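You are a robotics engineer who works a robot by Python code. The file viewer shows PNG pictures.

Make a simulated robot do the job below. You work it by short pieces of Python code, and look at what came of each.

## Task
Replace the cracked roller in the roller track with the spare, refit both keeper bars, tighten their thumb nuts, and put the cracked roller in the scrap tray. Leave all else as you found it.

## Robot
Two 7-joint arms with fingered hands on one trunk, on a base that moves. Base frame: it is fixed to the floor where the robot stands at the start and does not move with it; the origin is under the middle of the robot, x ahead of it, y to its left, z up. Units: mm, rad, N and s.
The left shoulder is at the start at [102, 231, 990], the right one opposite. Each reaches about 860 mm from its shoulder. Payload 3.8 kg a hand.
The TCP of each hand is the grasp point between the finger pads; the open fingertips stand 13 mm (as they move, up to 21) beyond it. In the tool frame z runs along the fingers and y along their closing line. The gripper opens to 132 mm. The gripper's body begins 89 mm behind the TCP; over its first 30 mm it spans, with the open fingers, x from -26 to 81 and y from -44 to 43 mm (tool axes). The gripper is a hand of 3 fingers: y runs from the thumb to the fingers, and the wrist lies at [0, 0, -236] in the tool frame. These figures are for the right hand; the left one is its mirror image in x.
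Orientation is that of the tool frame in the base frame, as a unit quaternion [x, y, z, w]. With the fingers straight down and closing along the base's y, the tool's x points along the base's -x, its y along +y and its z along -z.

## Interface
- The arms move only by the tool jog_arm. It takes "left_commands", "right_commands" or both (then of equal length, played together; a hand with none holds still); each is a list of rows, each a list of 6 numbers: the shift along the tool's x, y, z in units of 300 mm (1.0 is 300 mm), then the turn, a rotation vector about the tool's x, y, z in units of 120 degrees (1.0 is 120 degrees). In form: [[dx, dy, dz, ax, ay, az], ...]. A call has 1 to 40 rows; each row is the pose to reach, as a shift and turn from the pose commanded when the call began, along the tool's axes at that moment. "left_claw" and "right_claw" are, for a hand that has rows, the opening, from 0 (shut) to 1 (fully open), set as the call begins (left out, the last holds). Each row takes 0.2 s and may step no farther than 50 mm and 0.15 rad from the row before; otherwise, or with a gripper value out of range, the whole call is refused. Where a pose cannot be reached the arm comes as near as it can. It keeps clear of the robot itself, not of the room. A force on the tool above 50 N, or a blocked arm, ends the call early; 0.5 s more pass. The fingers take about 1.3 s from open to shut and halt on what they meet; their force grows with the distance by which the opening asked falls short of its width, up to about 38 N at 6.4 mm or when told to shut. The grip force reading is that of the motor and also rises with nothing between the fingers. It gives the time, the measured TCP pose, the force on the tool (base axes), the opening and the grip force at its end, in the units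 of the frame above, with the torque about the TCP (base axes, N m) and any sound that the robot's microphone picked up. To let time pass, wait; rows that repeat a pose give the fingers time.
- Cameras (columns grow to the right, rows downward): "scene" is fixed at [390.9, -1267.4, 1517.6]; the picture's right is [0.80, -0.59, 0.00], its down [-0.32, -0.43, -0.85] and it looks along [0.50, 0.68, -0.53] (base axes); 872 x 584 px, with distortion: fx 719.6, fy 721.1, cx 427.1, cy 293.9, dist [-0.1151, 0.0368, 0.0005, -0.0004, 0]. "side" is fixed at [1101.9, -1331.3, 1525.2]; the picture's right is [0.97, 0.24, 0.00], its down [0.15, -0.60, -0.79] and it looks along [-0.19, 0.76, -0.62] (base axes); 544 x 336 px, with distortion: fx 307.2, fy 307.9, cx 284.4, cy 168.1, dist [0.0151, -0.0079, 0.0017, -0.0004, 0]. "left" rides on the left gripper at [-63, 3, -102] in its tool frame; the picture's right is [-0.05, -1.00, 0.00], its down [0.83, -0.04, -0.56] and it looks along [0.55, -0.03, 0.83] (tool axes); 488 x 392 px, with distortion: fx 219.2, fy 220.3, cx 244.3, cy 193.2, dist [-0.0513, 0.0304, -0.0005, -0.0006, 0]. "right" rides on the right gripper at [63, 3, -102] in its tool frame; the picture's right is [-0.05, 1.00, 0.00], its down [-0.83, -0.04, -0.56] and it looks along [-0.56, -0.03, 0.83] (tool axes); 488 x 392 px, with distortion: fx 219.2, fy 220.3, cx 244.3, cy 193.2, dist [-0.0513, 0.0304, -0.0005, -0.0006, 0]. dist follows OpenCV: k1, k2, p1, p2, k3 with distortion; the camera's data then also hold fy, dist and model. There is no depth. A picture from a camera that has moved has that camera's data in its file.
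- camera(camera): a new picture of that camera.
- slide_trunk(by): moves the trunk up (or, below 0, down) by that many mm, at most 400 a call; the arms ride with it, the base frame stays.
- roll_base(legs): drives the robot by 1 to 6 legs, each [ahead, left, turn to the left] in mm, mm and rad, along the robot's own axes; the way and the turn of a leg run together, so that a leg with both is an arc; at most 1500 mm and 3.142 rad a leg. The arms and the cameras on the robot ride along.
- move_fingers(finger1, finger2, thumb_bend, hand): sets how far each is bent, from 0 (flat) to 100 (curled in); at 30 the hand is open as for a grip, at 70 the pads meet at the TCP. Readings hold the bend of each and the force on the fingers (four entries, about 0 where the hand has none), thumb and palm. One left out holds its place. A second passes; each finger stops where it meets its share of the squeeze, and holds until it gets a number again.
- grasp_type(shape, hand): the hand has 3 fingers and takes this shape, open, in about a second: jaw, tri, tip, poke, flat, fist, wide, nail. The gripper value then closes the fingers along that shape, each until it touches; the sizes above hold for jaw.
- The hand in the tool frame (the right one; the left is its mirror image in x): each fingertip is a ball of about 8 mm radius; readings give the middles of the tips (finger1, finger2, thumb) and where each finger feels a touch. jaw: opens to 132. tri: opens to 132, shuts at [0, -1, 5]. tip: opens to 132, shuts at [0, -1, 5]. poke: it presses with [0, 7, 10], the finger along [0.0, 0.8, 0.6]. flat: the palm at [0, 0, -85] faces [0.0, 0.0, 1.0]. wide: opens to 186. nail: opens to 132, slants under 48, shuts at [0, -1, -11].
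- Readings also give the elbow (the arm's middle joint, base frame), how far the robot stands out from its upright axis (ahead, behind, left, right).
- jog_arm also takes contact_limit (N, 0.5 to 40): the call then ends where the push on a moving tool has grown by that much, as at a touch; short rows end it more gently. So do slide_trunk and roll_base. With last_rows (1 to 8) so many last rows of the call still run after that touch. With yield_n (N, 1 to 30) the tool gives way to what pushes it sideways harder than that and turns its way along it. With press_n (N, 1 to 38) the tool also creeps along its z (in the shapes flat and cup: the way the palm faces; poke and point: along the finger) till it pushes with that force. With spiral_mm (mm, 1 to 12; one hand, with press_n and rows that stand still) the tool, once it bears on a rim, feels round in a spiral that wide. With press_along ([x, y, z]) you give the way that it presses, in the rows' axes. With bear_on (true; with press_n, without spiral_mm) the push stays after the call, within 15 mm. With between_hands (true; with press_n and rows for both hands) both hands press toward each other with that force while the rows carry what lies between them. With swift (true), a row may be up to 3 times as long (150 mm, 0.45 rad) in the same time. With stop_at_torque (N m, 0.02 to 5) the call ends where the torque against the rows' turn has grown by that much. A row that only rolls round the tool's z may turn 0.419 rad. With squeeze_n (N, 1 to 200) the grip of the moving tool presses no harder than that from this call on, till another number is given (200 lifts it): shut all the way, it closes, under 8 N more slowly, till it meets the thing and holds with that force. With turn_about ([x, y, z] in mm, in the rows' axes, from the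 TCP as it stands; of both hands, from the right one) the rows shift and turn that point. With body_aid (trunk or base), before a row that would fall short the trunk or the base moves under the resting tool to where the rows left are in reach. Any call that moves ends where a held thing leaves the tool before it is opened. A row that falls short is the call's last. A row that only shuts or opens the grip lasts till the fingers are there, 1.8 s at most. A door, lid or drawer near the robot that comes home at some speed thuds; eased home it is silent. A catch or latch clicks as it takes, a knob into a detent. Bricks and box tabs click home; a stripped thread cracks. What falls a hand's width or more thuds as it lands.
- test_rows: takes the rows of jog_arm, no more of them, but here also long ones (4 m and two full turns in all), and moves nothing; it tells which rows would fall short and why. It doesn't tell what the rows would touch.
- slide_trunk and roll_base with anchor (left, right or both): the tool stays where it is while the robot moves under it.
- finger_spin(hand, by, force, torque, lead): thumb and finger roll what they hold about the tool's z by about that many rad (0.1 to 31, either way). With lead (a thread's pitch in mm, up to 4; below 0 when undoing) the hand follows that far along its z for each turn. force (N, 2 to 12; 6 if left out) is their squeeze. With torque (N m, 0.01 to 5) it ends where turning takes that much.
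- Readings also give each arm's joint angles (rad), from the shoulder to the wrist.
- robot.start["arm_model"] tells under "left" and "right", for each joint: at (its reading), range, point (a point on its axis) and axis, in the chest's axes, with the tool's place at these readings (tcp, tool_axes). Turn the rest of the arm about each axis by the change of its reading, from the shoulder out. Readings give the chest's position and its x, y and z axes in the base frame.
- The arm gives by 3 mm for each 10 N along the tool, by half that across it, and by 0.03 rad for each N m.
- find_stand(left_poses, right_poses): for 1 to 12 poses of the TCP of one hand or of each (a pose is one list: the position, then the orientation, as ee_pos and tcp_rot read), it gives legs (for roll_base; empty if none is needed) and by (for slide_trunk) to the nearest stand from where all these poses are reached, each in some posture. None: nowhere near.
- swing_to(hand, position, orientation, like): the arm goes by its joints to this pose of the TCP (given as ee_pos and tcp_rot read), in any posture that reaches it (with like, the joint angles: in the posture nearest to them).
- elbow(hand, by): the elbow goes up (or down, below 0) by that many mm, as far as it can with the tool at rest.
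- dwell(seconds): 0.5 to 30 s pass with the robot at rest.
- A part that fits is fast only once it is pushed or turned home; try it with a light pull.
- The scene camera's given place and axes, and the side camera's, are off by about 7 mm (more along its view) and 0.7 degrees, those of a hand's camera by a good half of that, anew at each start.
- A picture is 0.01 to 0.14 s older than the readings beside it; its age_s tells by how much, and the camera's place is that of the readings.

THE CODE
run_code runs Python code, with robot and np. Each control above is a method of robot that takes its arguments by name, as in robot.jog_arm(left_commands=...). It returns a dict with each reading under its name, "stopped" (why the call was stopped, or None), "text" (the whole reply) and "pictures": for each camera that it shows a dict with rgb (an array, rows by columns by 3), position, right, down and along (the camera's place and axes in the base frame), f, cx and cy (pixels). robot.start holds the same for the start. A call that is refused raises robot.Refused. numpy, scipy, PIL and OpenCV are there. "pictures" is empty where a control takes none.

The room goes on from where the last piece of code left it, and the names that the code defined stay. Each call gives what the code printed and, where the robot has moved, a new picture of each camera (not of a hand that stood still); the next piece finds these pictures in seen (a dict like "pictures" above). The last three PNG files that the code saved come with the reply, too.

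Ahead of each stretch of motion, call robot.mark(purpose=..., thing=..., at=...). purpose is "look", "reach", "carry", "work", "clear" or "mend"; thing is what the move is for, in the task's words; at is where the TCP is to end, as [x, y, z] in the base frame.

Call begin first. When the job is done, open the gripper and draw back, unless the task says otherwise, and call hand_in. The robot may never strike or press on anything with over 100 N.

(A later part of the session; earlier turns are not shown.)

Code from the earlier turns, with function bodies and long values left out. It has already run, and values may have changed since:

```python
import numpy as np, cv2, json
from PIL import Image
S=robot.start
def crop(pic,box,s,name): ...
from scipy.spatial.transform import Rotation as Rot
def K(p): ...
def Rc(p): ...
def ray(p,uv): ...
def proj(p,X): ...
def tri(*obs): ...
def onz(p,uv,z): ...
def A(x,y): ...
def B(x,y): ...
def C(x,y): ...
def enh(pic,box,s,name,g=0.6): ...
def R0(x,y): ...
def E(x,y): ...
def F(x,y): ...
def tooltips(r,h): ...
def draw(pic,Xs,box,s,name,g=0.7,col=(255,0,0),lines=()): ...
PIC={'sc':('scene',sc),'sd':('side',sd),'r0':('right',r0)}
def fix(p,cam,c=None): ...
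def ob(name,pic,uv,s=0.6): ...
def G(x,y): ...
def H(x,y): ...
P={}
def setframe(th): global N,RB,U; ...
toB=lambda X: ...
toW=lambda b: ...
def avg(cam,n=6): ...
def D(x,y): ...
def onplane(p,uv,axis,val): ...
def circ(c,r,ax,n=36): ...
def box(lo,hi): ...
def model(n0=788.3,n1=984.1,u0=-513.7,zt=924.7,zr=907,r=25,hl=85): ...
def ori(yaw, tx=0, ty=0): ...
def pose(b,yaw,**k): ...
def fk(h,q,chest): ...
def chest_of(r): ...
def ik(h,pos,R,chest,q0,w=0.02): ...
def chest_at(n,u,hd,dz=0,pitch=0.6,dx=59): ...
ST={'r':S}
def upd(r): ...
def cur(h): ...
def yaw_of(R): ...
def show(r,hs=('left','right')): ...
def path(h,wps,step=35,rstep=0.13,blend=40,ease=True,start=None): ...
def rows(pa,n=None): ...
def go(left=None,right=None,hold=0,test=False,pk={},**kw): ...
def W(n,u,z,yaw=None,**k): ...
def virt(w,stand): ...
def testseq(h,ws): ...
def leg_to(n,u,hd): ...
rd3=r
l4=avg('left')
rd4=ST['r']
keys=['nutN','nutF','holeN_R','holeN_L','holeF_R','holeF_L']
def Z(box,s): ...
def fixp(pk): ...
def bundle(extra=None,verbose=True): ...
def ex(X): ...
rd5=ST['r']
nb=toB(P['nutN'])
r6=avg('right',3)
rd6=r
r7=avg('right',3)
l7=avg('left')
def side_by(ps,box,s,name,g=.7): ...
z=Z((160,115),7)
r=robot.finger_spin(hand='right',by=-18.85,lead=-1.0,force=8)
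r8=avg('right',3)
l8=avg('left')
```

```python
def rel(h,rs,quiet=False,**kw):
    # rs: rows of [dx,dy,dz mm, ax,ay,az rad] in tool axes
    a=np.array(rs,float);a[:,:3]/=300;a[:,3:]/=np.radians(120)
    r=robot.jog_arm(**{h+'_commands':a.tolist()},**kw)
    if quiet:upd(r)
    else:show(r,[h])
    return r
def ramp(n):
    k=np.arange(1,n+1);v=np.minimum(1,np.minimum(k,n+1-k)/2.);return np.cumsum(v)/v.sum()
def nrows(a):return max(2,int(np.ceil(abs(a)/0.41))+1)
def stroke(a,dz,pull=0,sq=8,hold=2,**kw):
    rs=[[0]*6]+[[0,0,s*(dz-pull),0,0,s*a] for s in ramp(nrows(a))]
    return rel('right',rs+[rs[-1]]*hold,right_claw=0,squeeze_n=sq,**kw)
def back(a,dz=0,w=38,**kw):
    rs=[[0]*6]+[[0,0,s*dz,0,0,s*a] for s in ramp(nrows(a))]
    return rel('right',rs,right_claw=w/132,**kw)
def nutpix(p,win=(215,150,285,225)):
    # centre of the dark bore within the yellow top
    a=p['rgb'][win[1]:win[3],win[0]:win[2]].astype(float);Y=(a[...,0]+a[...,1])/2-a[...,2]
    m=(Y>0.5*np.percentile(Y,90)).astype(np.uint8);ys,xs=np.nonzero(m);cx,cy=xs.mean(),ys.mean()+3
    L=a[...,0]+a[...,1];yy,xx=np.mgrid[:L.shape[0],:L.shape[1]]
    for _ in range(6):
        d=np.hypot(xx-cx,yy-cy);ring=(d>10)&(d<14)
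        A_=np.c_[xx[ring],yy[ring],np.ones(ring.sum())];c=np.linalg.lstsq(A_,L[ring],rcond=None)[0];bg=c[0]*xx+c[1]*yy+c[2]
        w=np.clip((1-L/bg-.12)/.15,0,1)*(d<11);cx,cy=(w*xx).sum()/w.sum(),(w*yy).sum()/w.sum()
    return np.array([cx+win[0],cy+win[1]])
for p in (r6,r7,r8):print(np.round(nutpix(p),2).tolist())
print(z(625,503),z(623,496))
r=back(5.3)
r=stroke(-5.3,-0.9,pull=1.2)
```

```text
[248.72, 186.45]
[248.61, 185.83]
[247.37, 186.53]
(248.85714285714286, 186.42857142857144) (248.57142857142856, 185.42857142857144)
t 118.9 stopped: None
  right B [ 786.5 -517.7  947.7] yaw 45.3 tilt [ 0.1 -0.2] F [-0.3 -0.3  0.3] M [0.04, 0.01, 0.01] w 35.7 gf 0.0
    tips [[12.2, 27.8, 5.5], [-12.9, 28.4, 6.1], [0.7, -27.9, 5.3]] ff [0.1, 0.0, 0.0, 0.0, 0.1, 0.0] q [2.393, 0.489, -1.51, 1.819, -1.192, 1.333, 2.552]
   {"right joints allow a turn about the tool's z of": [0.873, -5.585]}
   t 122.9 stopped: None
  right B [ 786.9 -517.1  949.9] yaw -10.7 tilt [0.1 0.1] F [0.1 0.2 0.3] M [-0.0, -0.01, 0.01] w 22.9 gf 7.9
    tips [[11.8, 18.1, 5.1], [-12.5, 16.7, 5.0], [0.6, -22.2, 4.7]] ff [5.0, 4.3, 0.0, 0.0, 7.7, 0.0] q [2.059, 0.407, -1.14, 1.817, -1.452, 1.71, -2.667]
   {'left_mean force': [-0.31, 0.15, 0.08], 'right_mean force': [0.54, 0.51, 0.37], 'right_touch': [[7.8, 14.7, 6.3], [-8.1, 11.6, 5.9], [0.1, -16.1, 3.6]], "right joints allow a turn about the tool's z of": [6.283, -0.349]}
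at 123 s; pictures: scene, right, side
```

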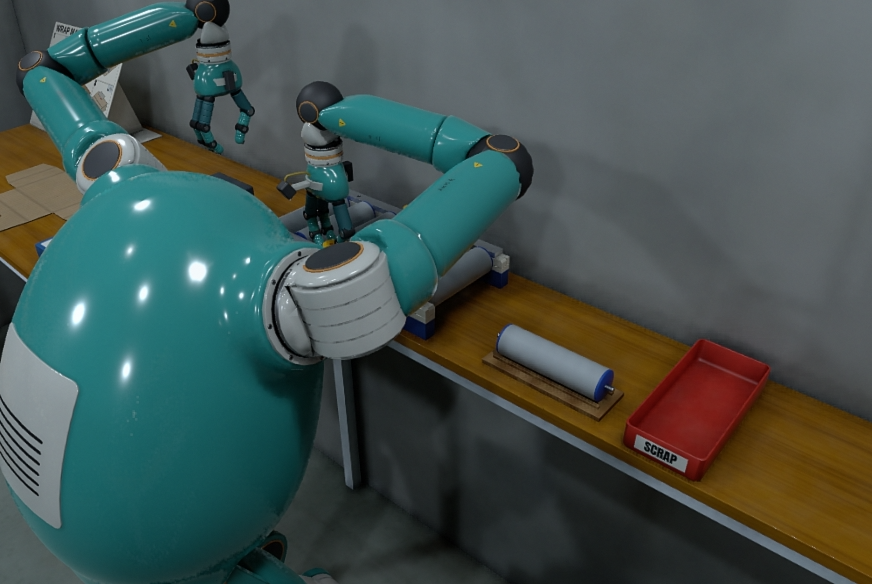

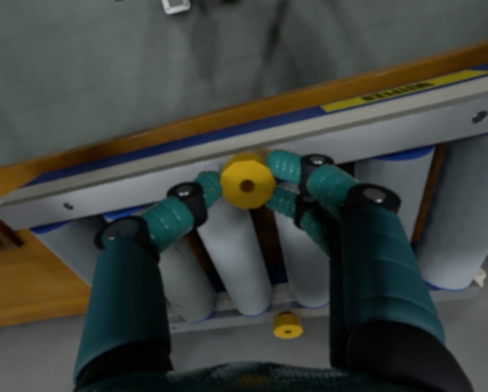

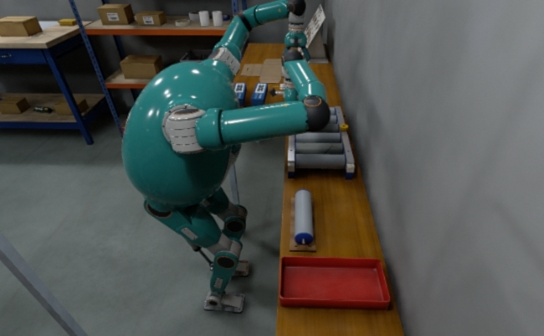

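```python
r9=avg('right',3);print(np.round(nutpix(r9),2).tolist())
robot.mark(purpose='carry',thing='near thumb nut',at=list(map(float,toW((830,-790,880)))))
r=rel('right',[[0,0,-k*1.5,0,0,0] for k in (1,2,3,4)],contact_limit=3)
r10=avg('right',3);print(np.round(nutpix(r10),2).tolist())
```

```text
[246.95, 185.79]
t 124.2 stopped: None
  right B [ 789.  -516.3  956.5] yaw -10.8 tilt [ 0.1 -0. ] F [ 0.8 -0.8 -0.2] M [-0.02, 0.01, -0.03] w 22.9 gf 8.1
    tips [[11.8, 18.1, 5.1], [-12.5, 16.7, 5.0], [0.6, -22.2, 4.7]] ff [5.0, 4.4, 0.1, 0.0, 7.7, 0.0] q [2.068, 0.407, -1.131, 1.808, -1.442, 1.716, -2.667]
   {'right_touch': [[9.2, 14.4, 4.6], [-8.0, 12.1, 4.9], [-0.1, -16.1, 3.3]], "right joints allow a turn about the tool's z of": [6.283, -0.349]}
   [246.97, 185.81]
at 124 s; pictures: scene, right, side
```

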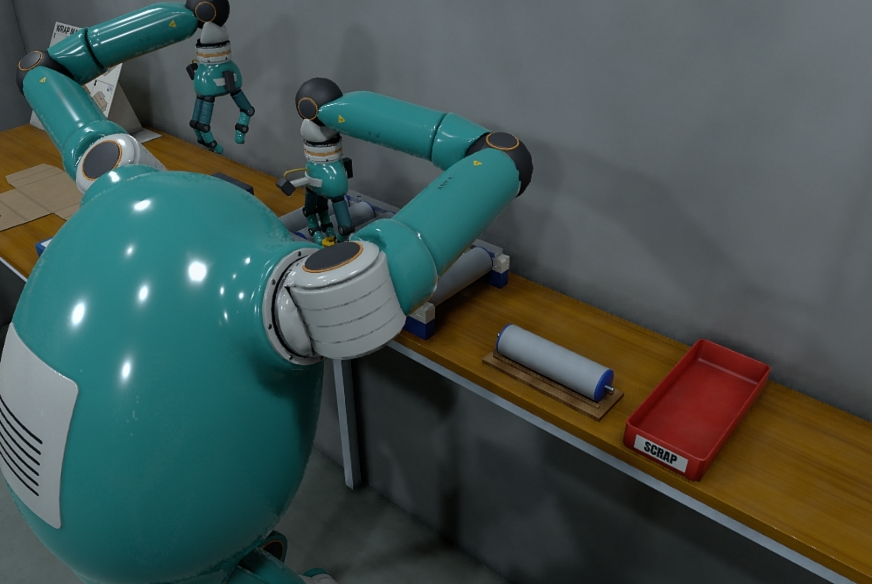

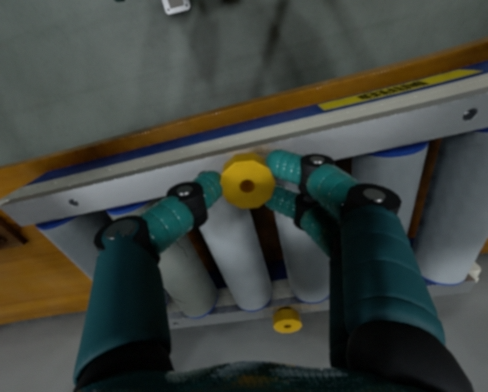

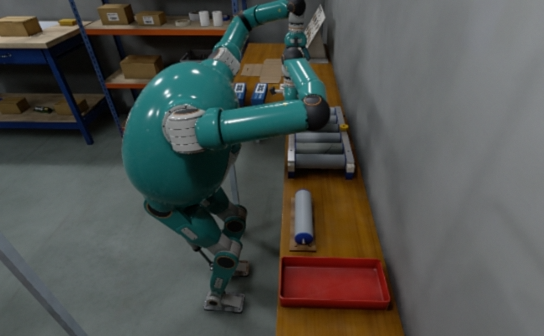

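```python
p,R=cur('right');b=toB(p)
NUT1=(915,-820)
robot.mark(purpose='carry',thing='near thumb nut',at=list(map(float,toW((*NUT1,879)))))
wp=[W(b[0],b[1],995,-25),W(850,-680,1000,-105),W(*NUT1,975,-170),W(*NUT1,892,-178)]
r=go(right=wp,test=True,pk=dict(rstep=.14,blend=[20,80,50]))
if 'short' not in r['text']:
    r=go(right=wp,pk=dict(rstep=.14,blend=[20,80,50]))
    r11=avg('right',3);print(np.round(nutpix(r11),2).tolist());PIC['r11']=('right',r11)
```

```text
25 every row is in reach
right fingertips at the last pose, as now bent (base frame): [[1085.0, -620.0, 888.0], [1061.0, -625.0, 888.0], [1063.0, -584.0, 889.0]]
t 129.6 stopped: None
  right B [ 912.9 -820.3  893.1] yaw -178.1 tilt [0. 0.] F [-0.1  1.1 -0.6] M [0.0, -0.03, -0.03] w 22.9 gf 8.1
    tips [[11.8, 18.1, 5.1], [-12.5, 16.7, 5.0], [0.6, -22.2, 4.7]] ff [5.0, 4.2, 0.0, 0.0, 7.6, 0.0] q [1.819, 1.276, -1.288, 1.974, -1.463, 1.503, -0.499]
   {'right_touch': [[9.0, 14.5, 4.2], [-7.9, 12.3, 5.2], [-0.1, -15.8, 3.9]], "right joints allow a turn about the tool's z of": [3.491, -2.443]}
   [246.81, 185.82]
at 130 s; pictures: scene, right, side
```

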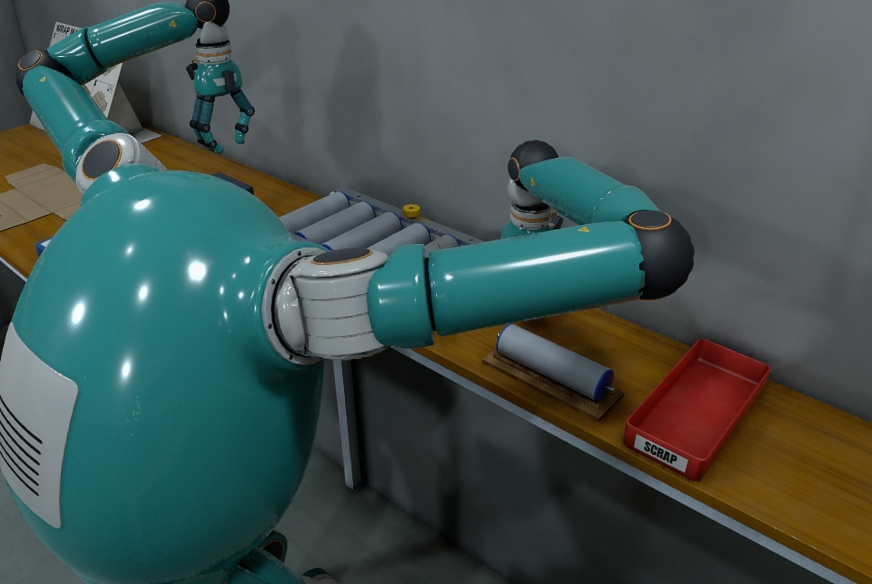

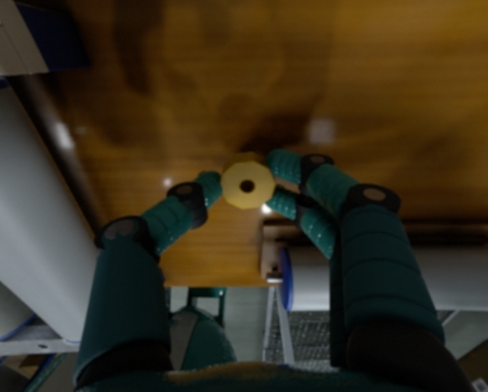

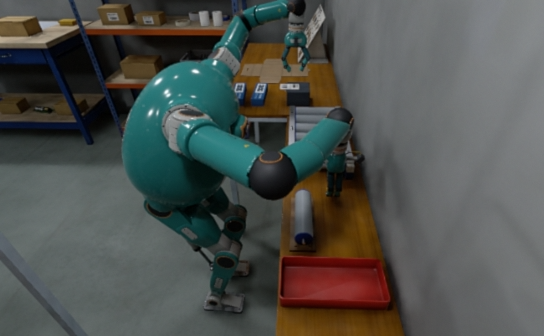

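```python
r=rel('right',[[0,0,d,0,0,0] for d in (4,8,10,12,13.5,15,16.5,18,19.5,21)],contact_limit=2)
r12=avg('right',3);print(np.round(nutpix(r12),2).tolist());PIC['r12']=('right',r12);rd12=r
```

```text
t 131.8 stopped: stopped in row 9 (right hand): the force on the tool changed by as much as was asked; the commanded pose now lies on the row's line, as far along as the tool got
  right B [ 913.3 -820.1  878. ] yaw -178.0 tilt [0. 0.] F [0.4 0.1 0.3] M [0.01, -0.0, -0.03] w 22.7 gf 7.7
    tips [[11.8, 18.1, 5.1], [-12.5, 16.7, 5.0], [0.4, -23.3, 3.7]] ff [5.2, 3.8, 0.0, 0.0, 7.5, 0.0] q [1.789, 1.267, -1.3, 1.974, -1.496, 1.477, -0.499]
   {'right_touch': [[8.2, 13.3, 5.2], [-8.0, 10.4, 4.9], [-0.3, -15.8, 4.7]], "right joints allow a turn about the tool's z of": [3.491, -2.443], 'stopped in row 9 (right hand)': "the force on the tool changed by as much as was asked; the commanded pose now lies on the row's line, as far along as the tool got"}
   [246.27, 186.02]
at 132 s; pictures: scene, right, side
```

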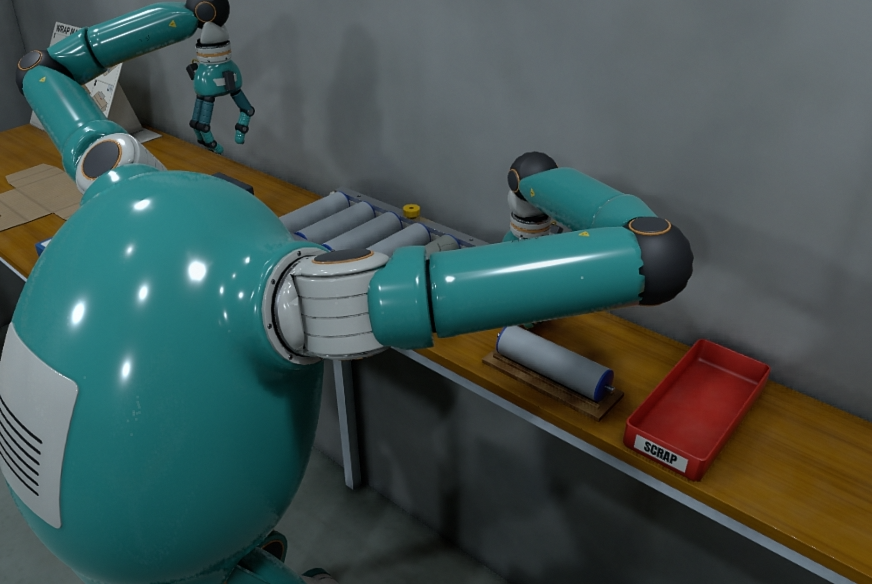

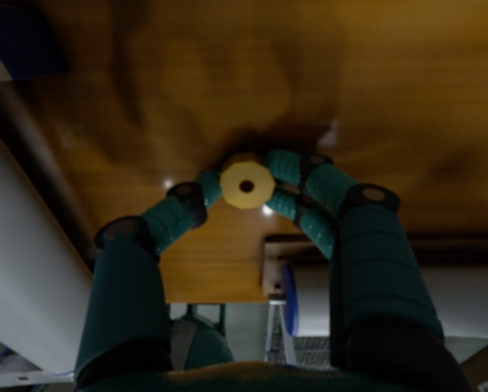

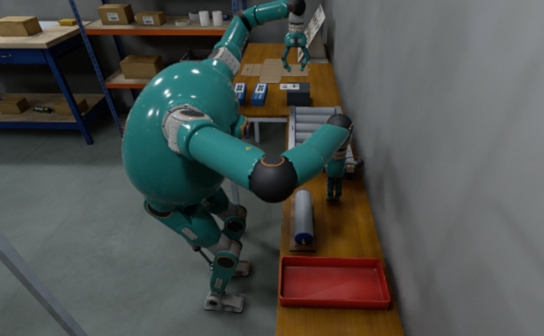

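```python
def totool(rd,h,X):
    return Rot.from_quat(rd[h+'_tcp_rot']).inv().apply(np.array(X)-np.array(rd[h+'_ee_pos']))
def ontoolx(pk,rd,h,uv,x):
    o,d=ray(fixp(pk),uv);o2=totool(rd,h,o);d2=totool(rd,h,o+d)-o2;return o2+d2*(x-o2[0])/d2[0]
za=Z((170,80),7);zb_=Z((10,30),3.6);zc=Z((190,100),5)
print('f1 knuckle',totool(rd4,'right',tri((fixp('sc4'),za(812,602)),(fixp('r4'),zb_(1397,605)))[0]))
print('f1 dip',totool(rd4,'right',tri((fixp('sc4'),za(857,745)),(fixp('r4'),zb_(1192,468)))[0]))
print('thumb dip',totool(rd4,'right',tri((fixp('sc4'),za(1205,762)),(fixp('r4'),zb_(572,580)))[0]))
for x in (10,12):print('thumb kn',ontoolx('r4',rd4,'right',zb_(345,730),x),'edge',ontoolx('r4',rd4,'right',zb_(250,775),x))
print('f1 edge',ontoolx('r4',rd4,'right',zb_(1500,630),21))
print('w23: f1',ontoolx('r12',rd12,'right',(375,194),21),ontoolx('r12',rd12,'right',(401,200),21),'thumb',ontoolx('r12',rd12,'right',(120,228),11),ontoolx('r12',rd12,'right',(94,242),11))
z3=Z((0,100),3)
print('wall',[toB(onz(fixp('r3'),z3(*p),0)) for p in [(100,53),(330,118),(700,208),(820,245)]])
print('wall',[toB(onz(fixp('sc'),E(*p),0)) for p in [(620,828),(860,985),(400,668),(270,572)]],[toB(onz(fixp('r0'),F(*p),0)) for p in [(400,556),(700,487),(960,422)]])
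print('table back',toB(onz(fixp('l4'),zc(1075,218),855.7)),'bench',toB(onz(fixp('l4'),zc(1058,265),860)),toB(onz(fixp('l4'),zc(162,222),860)))
print('leg',toB(P['legW']))
draw(fixp('r3'),[],(0,60,488,260),3,'a.png',lines=[toW([[n,u,0] for u in np.linspace(-1500,300,20)]) for n in (1020,1050)])
draw(fixp('sc'),[],(100,250,600,584),3,'b.png',g=.5,lines=[toW([[n,u,0] for u in np.linspace(-900,900,20)]) for n in (1020,1050)])
```

```text
f1 knuckle [ 19.8  53.9 -44.8]
f1 dip [ 19.2  46.4 -10.9]
thumb dip [ 10.  -38.2 -16.4]
thumb kn [ 10.  -55.  -45.8] edge [ 10.  -61.7 -52. ]
thumb kn [ 12. -53. -48.] edge [ 12.  -59.4 -54. ]
f1 edge [ 21.   59.1 -50.9]
w23: f1 [ 21.   48.3 -40.2] [ 21.   55.3 -44.6] thumb [ 11.  -50.5 -41.4] [ 11.  -57.1 -48.8]
wall [array([ 1014.8, -1449.5,     0. ]), array([ 1029.9, -1070.1,     0. ]), array([1028.3, -369.1,    0. ]), array([1044.3, -112.7,    0. ])]
wall [array([1023.3, -279.8,    0. ]), array([1034.8, -756.5,    0. ]), array([1030.4,  327.4,    0. ]), array([1034.8,  804.1,    0. ])] [array([ 1032.2, -1307.5,     0. ]), array([1042.3, -546.8,    0. ]), array([1036.5,   29.4,    0. ])]
table back [1033.6 -273.9  855.7] bench [1031.4 -286.8  860. ] [ 767.9 -285.5  860. ]
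leg [ 997.1 -262.8    0.1]
at 132 s; pictures: a.png, b.png
```

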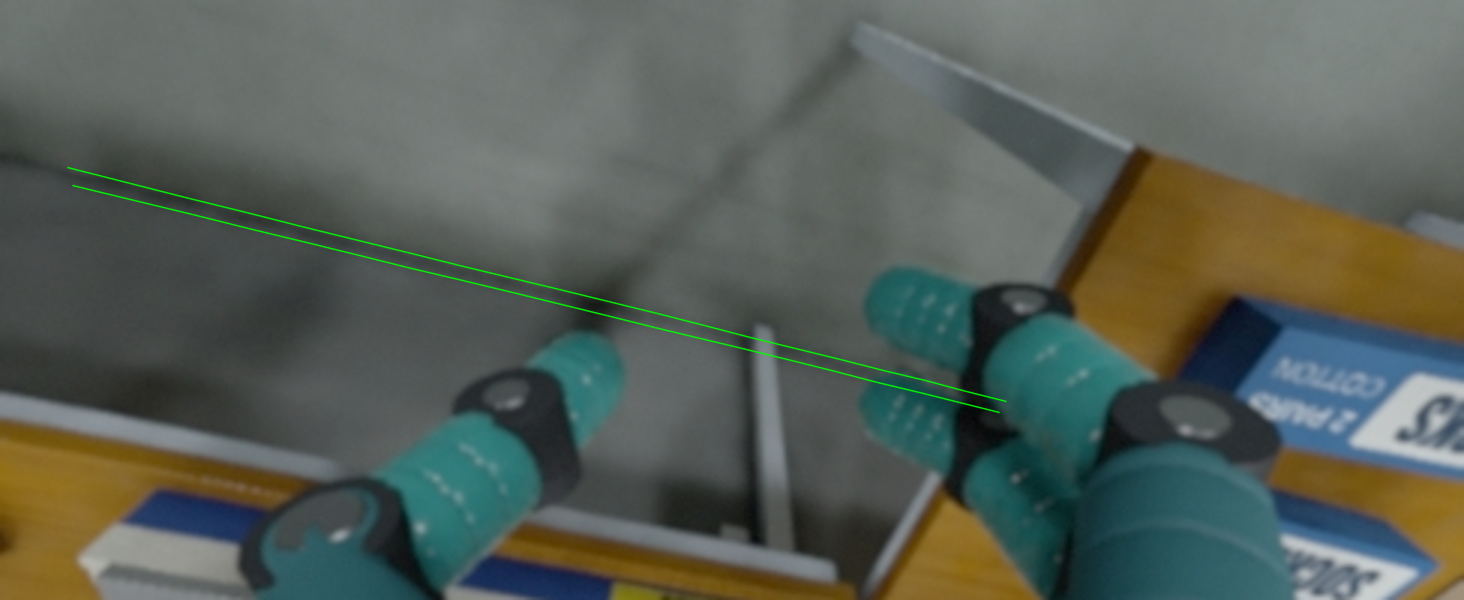

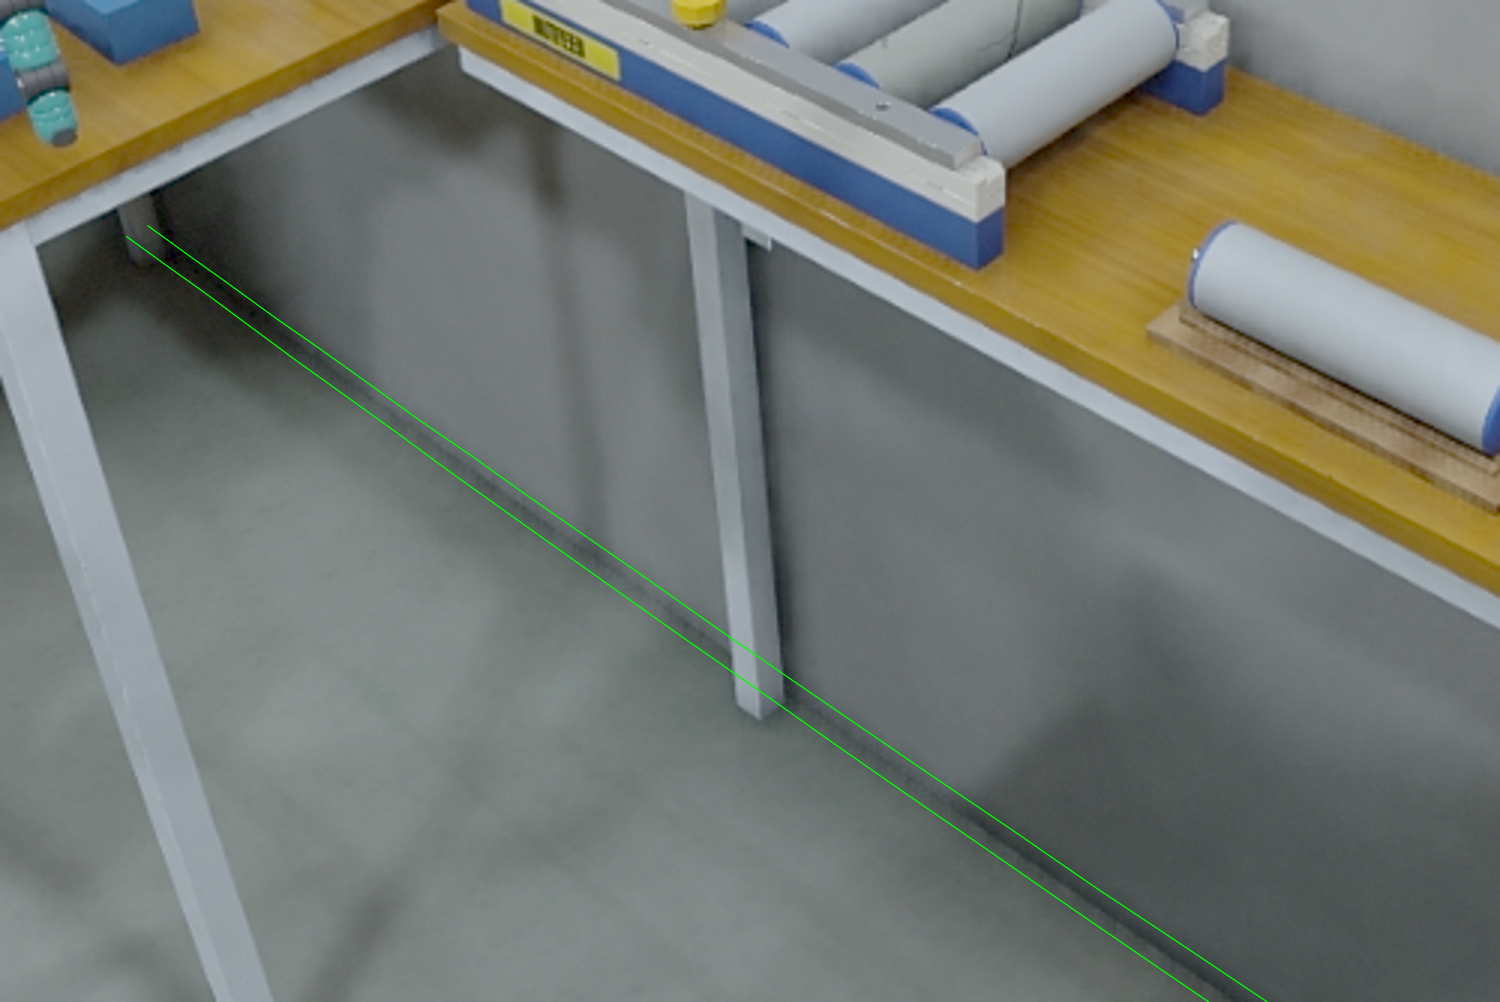

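```python
NUT1=toB(cur('right')[0]);print(NUT1)
robot.mark(purpose='clear',thing='near thumb nut',at=list(map(float,toW(NUT1+[0,0,30]))))
r=rel('right',[[0]*6,[0,0,-5,0,0,0],[0,0,-16,0,0,0],[0,0,-30,0,0,0]],right_claw=44/132)
r13=avg('right',3);PIC['r13']=('right',r13)
robot.mark(purpose='reach',thing='far thumb nut',at=list(map(float,P['nutF'])))
wp=[W(913,-820,985,-205),W(905,-680,1010,-285),W(935,-540,995,-350),W(962,-517.8,975,-360)]
r=go(right=wp,test=True,pk=dict(rstep=.14,blend=[40,80,40]))
if 'short' not in r['text']:
    r=go(right=wp,pk=dict(rstep=.14,blend=[40,80,40]),right_claw=40/132)
    print(toB(r['right_elbow']))
    r14=avg('right',4);PIC['r14']=('right',r14);l14=avg('left',4);sd14=avg('side',4)
    draw(fixp('r14'),[P[k] for k in keys],(100,90,400,290),4.8,'a.png',lines=[circ(toB(P['nutF']),16,2)])
    crop(r13,(0,60,488,392),2.5,'b.png')
```

```text
[ 913.3 -820.1  878. ]
t 133.8 stopped: None
  right B [ 914.5 -820.1  908.3] yaw -178.0 tilt [ 0.1 -0. ] F [-0.2 -0.8  0.9] M [-0.05, -0.01, -0.02] w 42.9 gf 0.1
    tips [[12.1, 30.3, 5.8], [-11.3, 29.9, 5.2], [-0.2, -30.5, 3.9]] ff [0.1, 0.1, 0.0, 0.0, 0.0, 0.1] q [1.834, 1.285, -1.264, 1.967, -1.44, 1.534, -0.508]
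   {"right joints allow a turn about the tool's z of": [3.491, -2.443]}
   25 right hand would fall short: row 25 (row 25: joint 7 at its end (1 is at the shoulder); short by 3.0 mm and 0.454 rad; another posture of the arm reaches the last pose; with body_aid the robot looks for a place from which the rows are in reach)
right fingertips at the last pose, as now bent (base frame): [[1032.0, -273.0, 967.0], [1056.0, -268.0, 968.0], [1057.0, -330.0, 969.0]]
at 134 s; pictures: scene, right, side
```

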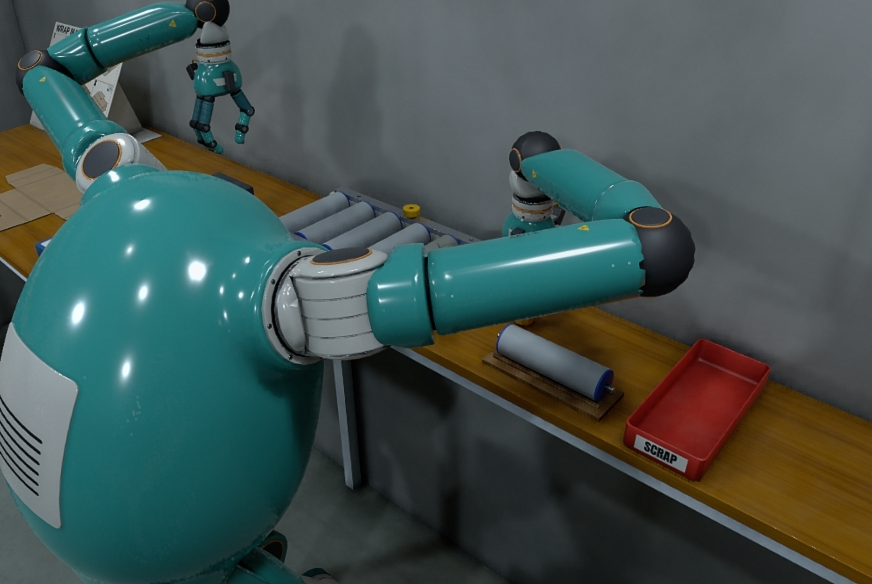

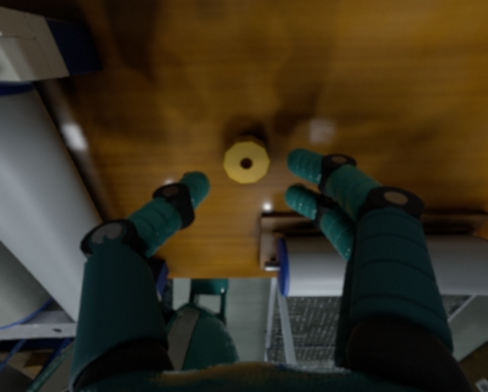

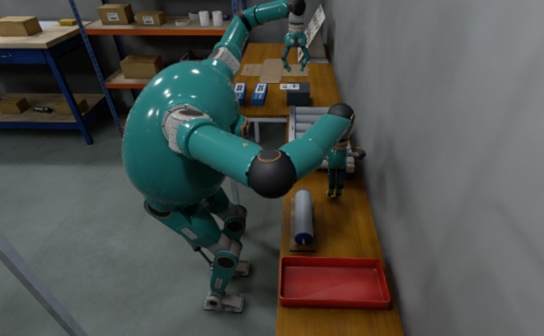

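```python
_rows=rows
def rows(pa,n=None):
    a=np.array(_rows(pa,n));v=a[:,3:]*np.radians(120)
    for i in range(1,len(v)):
        m=np.linalg.norm(v[i])
        if m>1e-6:
            alt=v[i]-v[i]/m*2*np.pi
            if np.linalg.norm(alt-v[i-1])<np.linalg.norm(v[i]-v[i-1]):v[i]=alt
    a[:,3:]=v/np.radians(120);return a.tolist()
r=go(right=wp,test=True,pk=dict(rstep=.14,blend=[40,80,40]))
for y in (-15,-22,-28):
    r=go(right=wp+[W(984,-517.8,944,0),W(984,-517.8,944,y)],test=True,pk=dict(rstep=.14,blend=[40,80,40,0,0]))
ch=chest_of(ST['r'])
for q0 in ([2.2,.3,-1.5,1.,-1.2,1.5,2.6],[2.0,.3,-1.1,1.,-1.5,1.8,2.6],[2.6,.3,-2.,1.,-.8,1.2,2.6]):
    q,e=ik('right',toW((984,-517.8,944)),ori(0),ch,np.array(q0));print(np.round(q,2).tolist(),e,toB(fk('right',q,ch)[2][3]))
```

```text
25 every row is in reach
right fingertips at the last pose, as now bent (base frame): [[1032.0, -273.0, 967.0], [1056.0, -268.0, 968.0], [1057.0, -330.0, 969.0]]
28 every row is in reach
right fingertips at the last pose, as now bent (base frame): [[1061.0, -265.0, 936.0], [1085.0, -266.0, 937.0], [1070.0, -326.0, 938.0]]
29 every row is in reach
right fingertips at the last pose, as now bent (base frame): [[1065.0, -264.0, 936.0], [1089.0, -268.0, 937.0], [1067.0, -326.0, 938.0]]
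30 every row is in reach
right fingertips at the last pose, as now bent (base frame): [[1068.0, -263.0, 936.0], [1091.0, -270.0, 937.0], [1063.0, -325.0, 938.0]]
[2.25, 0.35, -1.54, 1.03, -1.23, 1.5, 2.7] 0.003960492979334051 [ 830.3 -774.2 1190.7]
[2.05, 0.3, -1.14, 1.03, -1.61, 1.73, 2.73] 5.87316818757869e-05 [ 839.3 -775.3 1133.4]
[2.5, 0.3, -2.04, 1.03, -0.73, 1.26, 2.53] 0.0006718550176531237 [ 801.8 -744.8 1248.9]
at 134 s; pictures: scene, side
```

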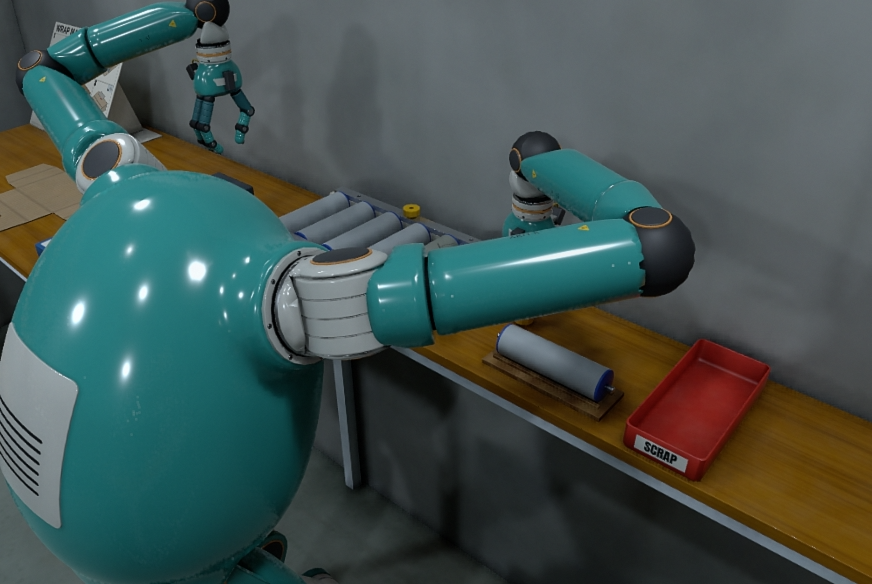

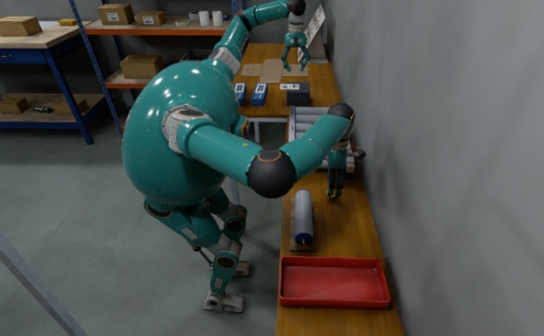

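```python
wp=[W(913,-820,985,-205),W(905,-680,1010,-285),W(935,-540,995,-355),W(966,-517.8,972,-375)]
r=go(right=wp,pk=dict(rstep=.14,blend=[40,80,40]),right_claw=40/132)
print(toB(r['right_elbow']),r['chest position'])
r14=avg('right',4);PIC['r14']=('right',r14);l14=avg('left',4);sd14=avg('side',4);rd14=r
draw(fixp('r14'),[P[k] for k in keys],(0,60,488,290),3,'a.png',lines=[circ(toB(P['nutF']),16,2)])
draw(fix(l14,'left'),[P[k] for k in keys],(190,180,400,392),6,'b.png')
draw(fix(sd14,'side'),[P[k] for k in keys],(270,30,400,190),7,'c.png',lines=[toW([[1035,-518,z] for z in (860,1000,1250)])])
```

```text
t 139.7 stopped: None
  right B [ 965.1 -519.5  970.9] yaw -15.0 tilt [ 0.2 -0.2] F [ 0.4  0.2 -0.3] M [-0.03, -0.0, 0.01] w 39.5 gf 0.1
    tips [[12.3, 26.8, 5.4], [-12.4, 26.8, 5.2], [0.3, -29.2, 3.5]] ff [0.1, 0.0, 0.1, 0.2, 0.1, 0.0] q [2.309, 0.393, -1.55, 1.117, -1.183, 1.511, 3.007]
   {"right joints allow a turn about the tool's z of": [0.0, -5.934]}
   [ 826.5 -782.5 1216.8] [598.5, -495.4, 1102.7]
at 140 s; pictures: scene, right, side, a.png, b.png, c.png
```

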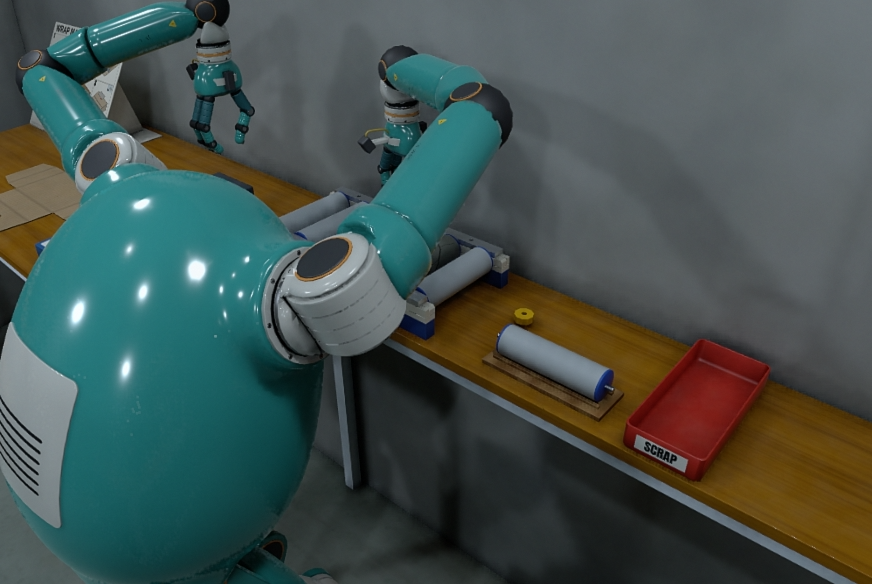

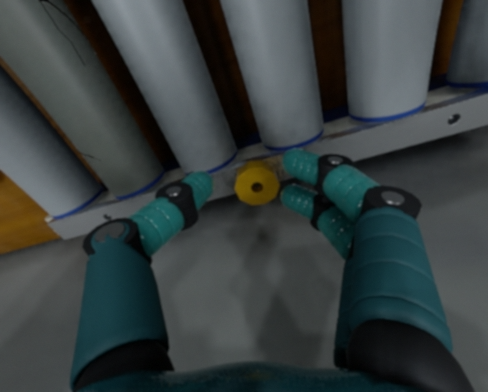

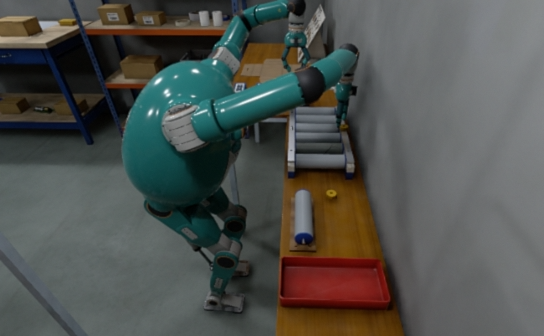

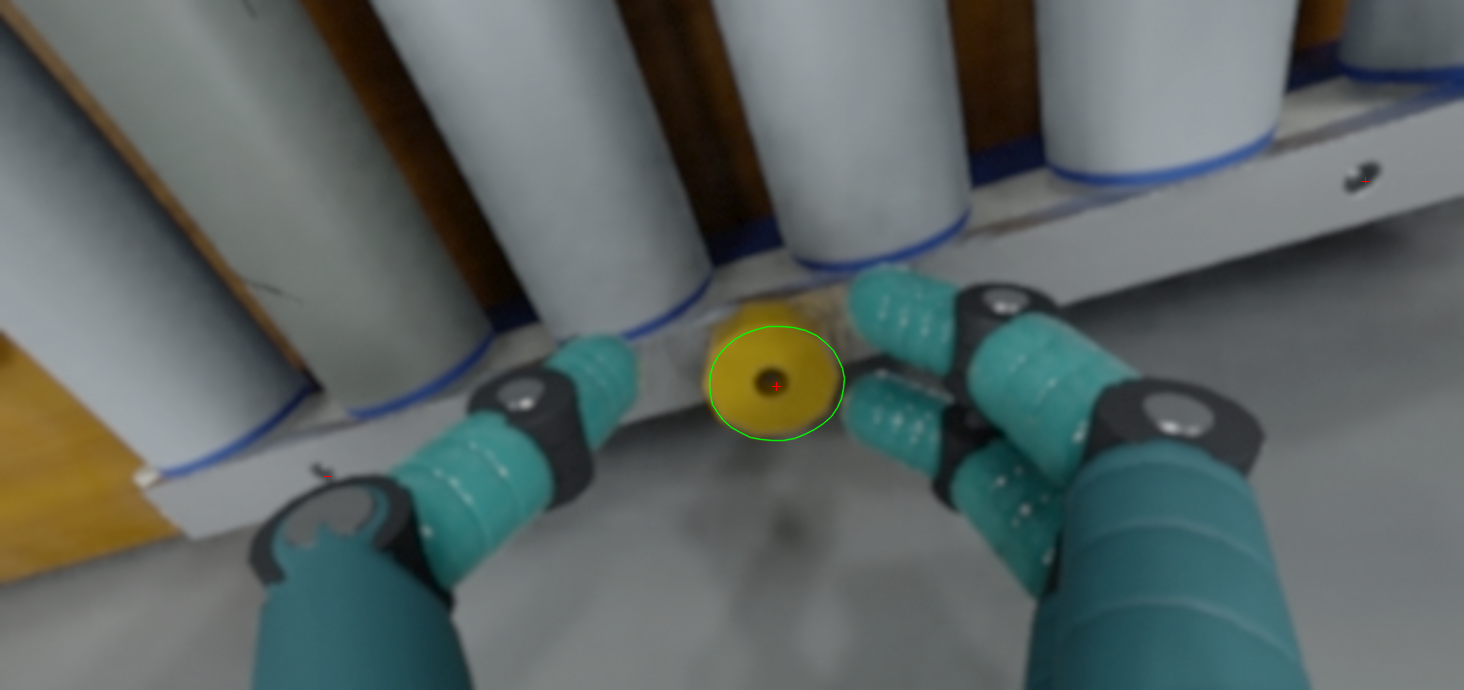

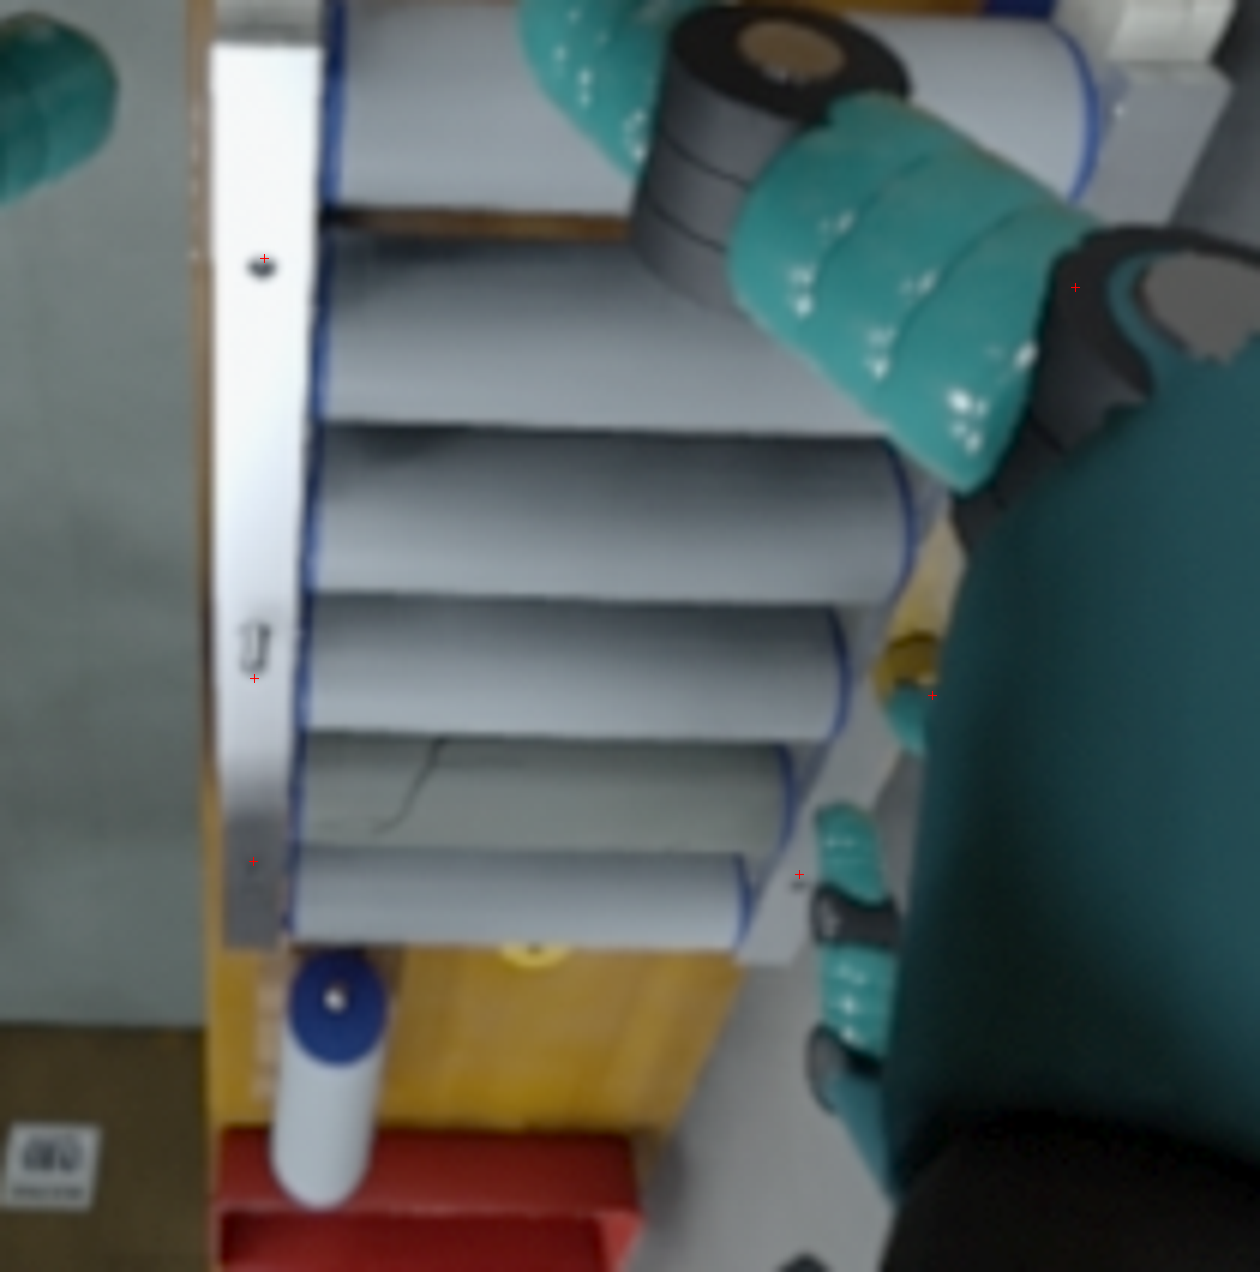

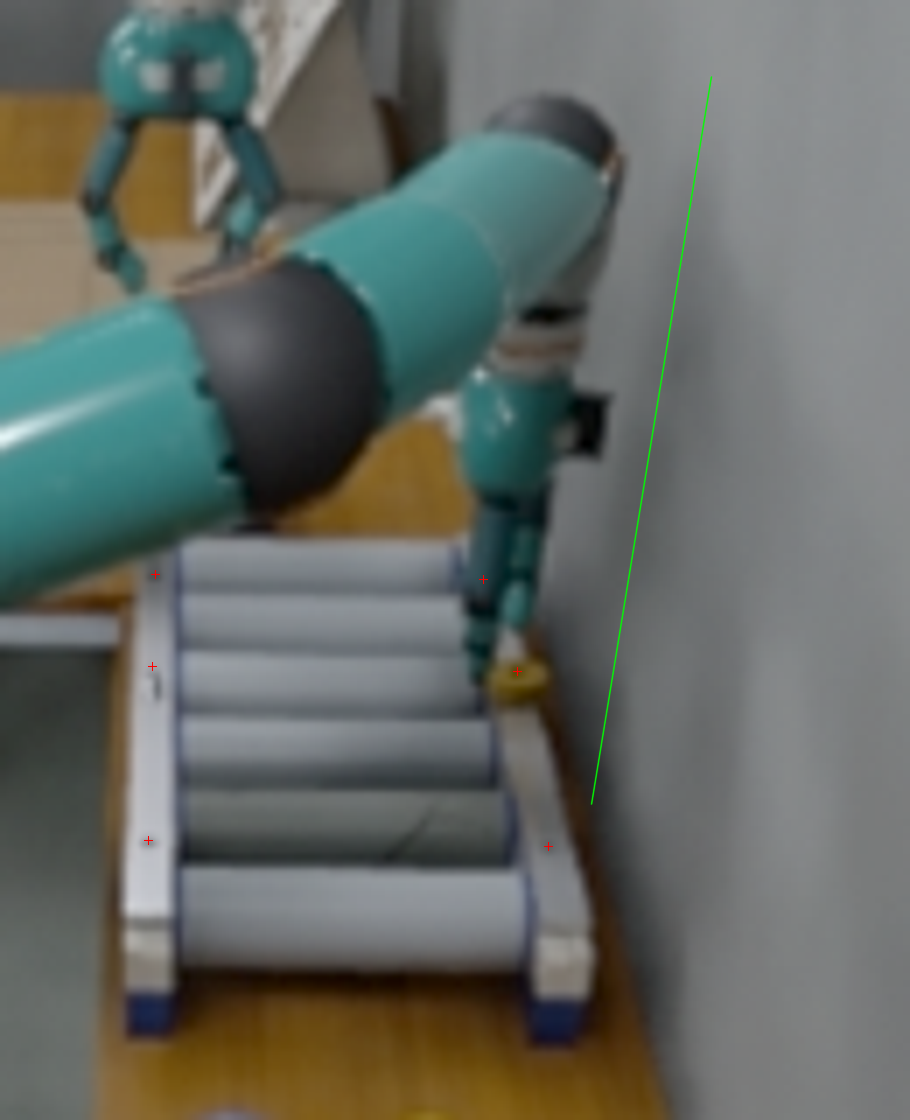

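```python
def campose_tool(pk,rd,h):
    q=fix(PIC[pk][1],PIC[pk][0]);R=Rot.from_quat(rd[h+'_tcp_rot']).inv();t=dict(q)
    t['position']=R.apply(q['position']-np.array(rd[h+'_ee_pos']))
    for k in ('right','down','along'):t[k]=R.apply(q[k])
    return t
for pk,rd in (('r4',rd4),('r5',rd5),('r6',rd6),('r12',rd12),('r14',rd14)):
    t=campose_tool(pk,rd,'right');print(t['position'],np.round(t['along'],4).tolist(),np.round(t['right'],4).tolist())
CT=campose_tool('r14',rd14,'right')
print('held',onz(CT,(246.96,185.8),.3),'r6',onz(CT,nutpix(r6),0),'r7',onz(CT,nutpix(r7),.9),'r8',onz(CT,nutpix(r8),0))
uv=nutpix(r14,(225,150,290,220));X=onz(CT,uv,970.9-944.4);print(uv,X)
p,R=cur('right');print(toB(p+R.apply(X)))
```

```text
[  65.2    1.2 -106.6] [-0.5507, -0.0299, 0.8342] [-0.0531, 0.9986, 0.0008]
[  65.4    2.3 -109.2] [-0.5514, -0.0309, 0.8337] [-0.0534, 0.9986, 0.0017]
[  66.5    1.8 -108.4] [-0.5521, -0.0301, 0.8332] [-0.0543, 0.9985, 0.0001]
[  67.8    2.8 -106.2] [-0.5518, -0.0311, 0.8334] [-0.0562, 0.9984, 0.0]
[  66.3    1.6 -105.1] [-0.5526, -0.0333, 0.8328] [-0.0554, 0.9985, 0.0032]
held [ 1.3 -0.8  0.3] r6 [1.  0.2 0. ] r7 [0.8 0.1 0.9] r8 [ 1.  -0.6  0. ]
[256.7 187. ] [-16.2   5.4  26.5]
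[ 982.3 -518.6  944.5]
at 140 s; pictures: none, as the robot has not moved
```

```python
for l in (l4,l7,l8,l14):print(l['position'],np.round(l['along'],4).tolist())
cts=[campose_tool(pk,rd,'right') for pk,rd in (('r0',S),('r3',rd3),('r4',rd4),('r5',rd5),('r6',rd6),('r12',rd12),('r14',rd14))]
CT=dict(cts[-1])
for k in ('position','right','down','along'):CT[k]=np.mean([c[k] for c in cts],0)
print(CT['position'])
REF=onz(CT,(247.3,186.0),0.2);X=onz(CT,uv,26.8);d=X-REF;print(REF,X,d)
rs=[[d[0]*a,d[1]*a,d[2]*b,0,0,0] for a,b in ((.25,.05),(.55,.15),(.8,.28),(.95,.42),(1,.58),(1,.75),(1,.9),(1,1))]
r=rel('right',rs,contact_limit=4)
r15=avg('right',3);uv=nutpix(r15);print(uv,onz(CT,uv,0.2)-REF)
```

```text
[ 813.7    5.6 1162. ] [0.1369, -0.535, -0.8337]
[ 813.4    5.5 1162.2] [0.1374, -0.535, -0.8336]
[ 813.9    5.7 1164.8] [0.136, -0.5361, -0.8331]
[ 813.9    5.6 1164.9] [0.1359, -0.5359, -0.8332]
[  66.5    1.9 -107.1]
[ 0.1 -0.1  0.2] [-17.5   6.1  26.8] [-17.6   6.2  26.6]
t 141.7 stopped: None
  right B [ 984.6 -517.5  944.2] yaw -14.8 tilt [ 0.1 -0.1] F [-0.2 -0.2 -1. ] M [0.04, -0.01, -0.02] w 39.5 gf 0.0
    tips [[12.3, 26.8, 5.4], [-12.4, 26.8, 5.2], [0.3, -29.2, 3.5]] ff [0.0, 0.1, 0.0, 0.0, 0.0, 0.1] q [2.265, 0.344, -1.569, 1.023, -1.208, 1.489, 2.948]
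   {"right joints allow a turn about the tool's z of": [0.0, -5.934]}
   [245.5 185.6] [ 0.4 -1.   0. ]
at 142 s; pictures: scene, right, side
```

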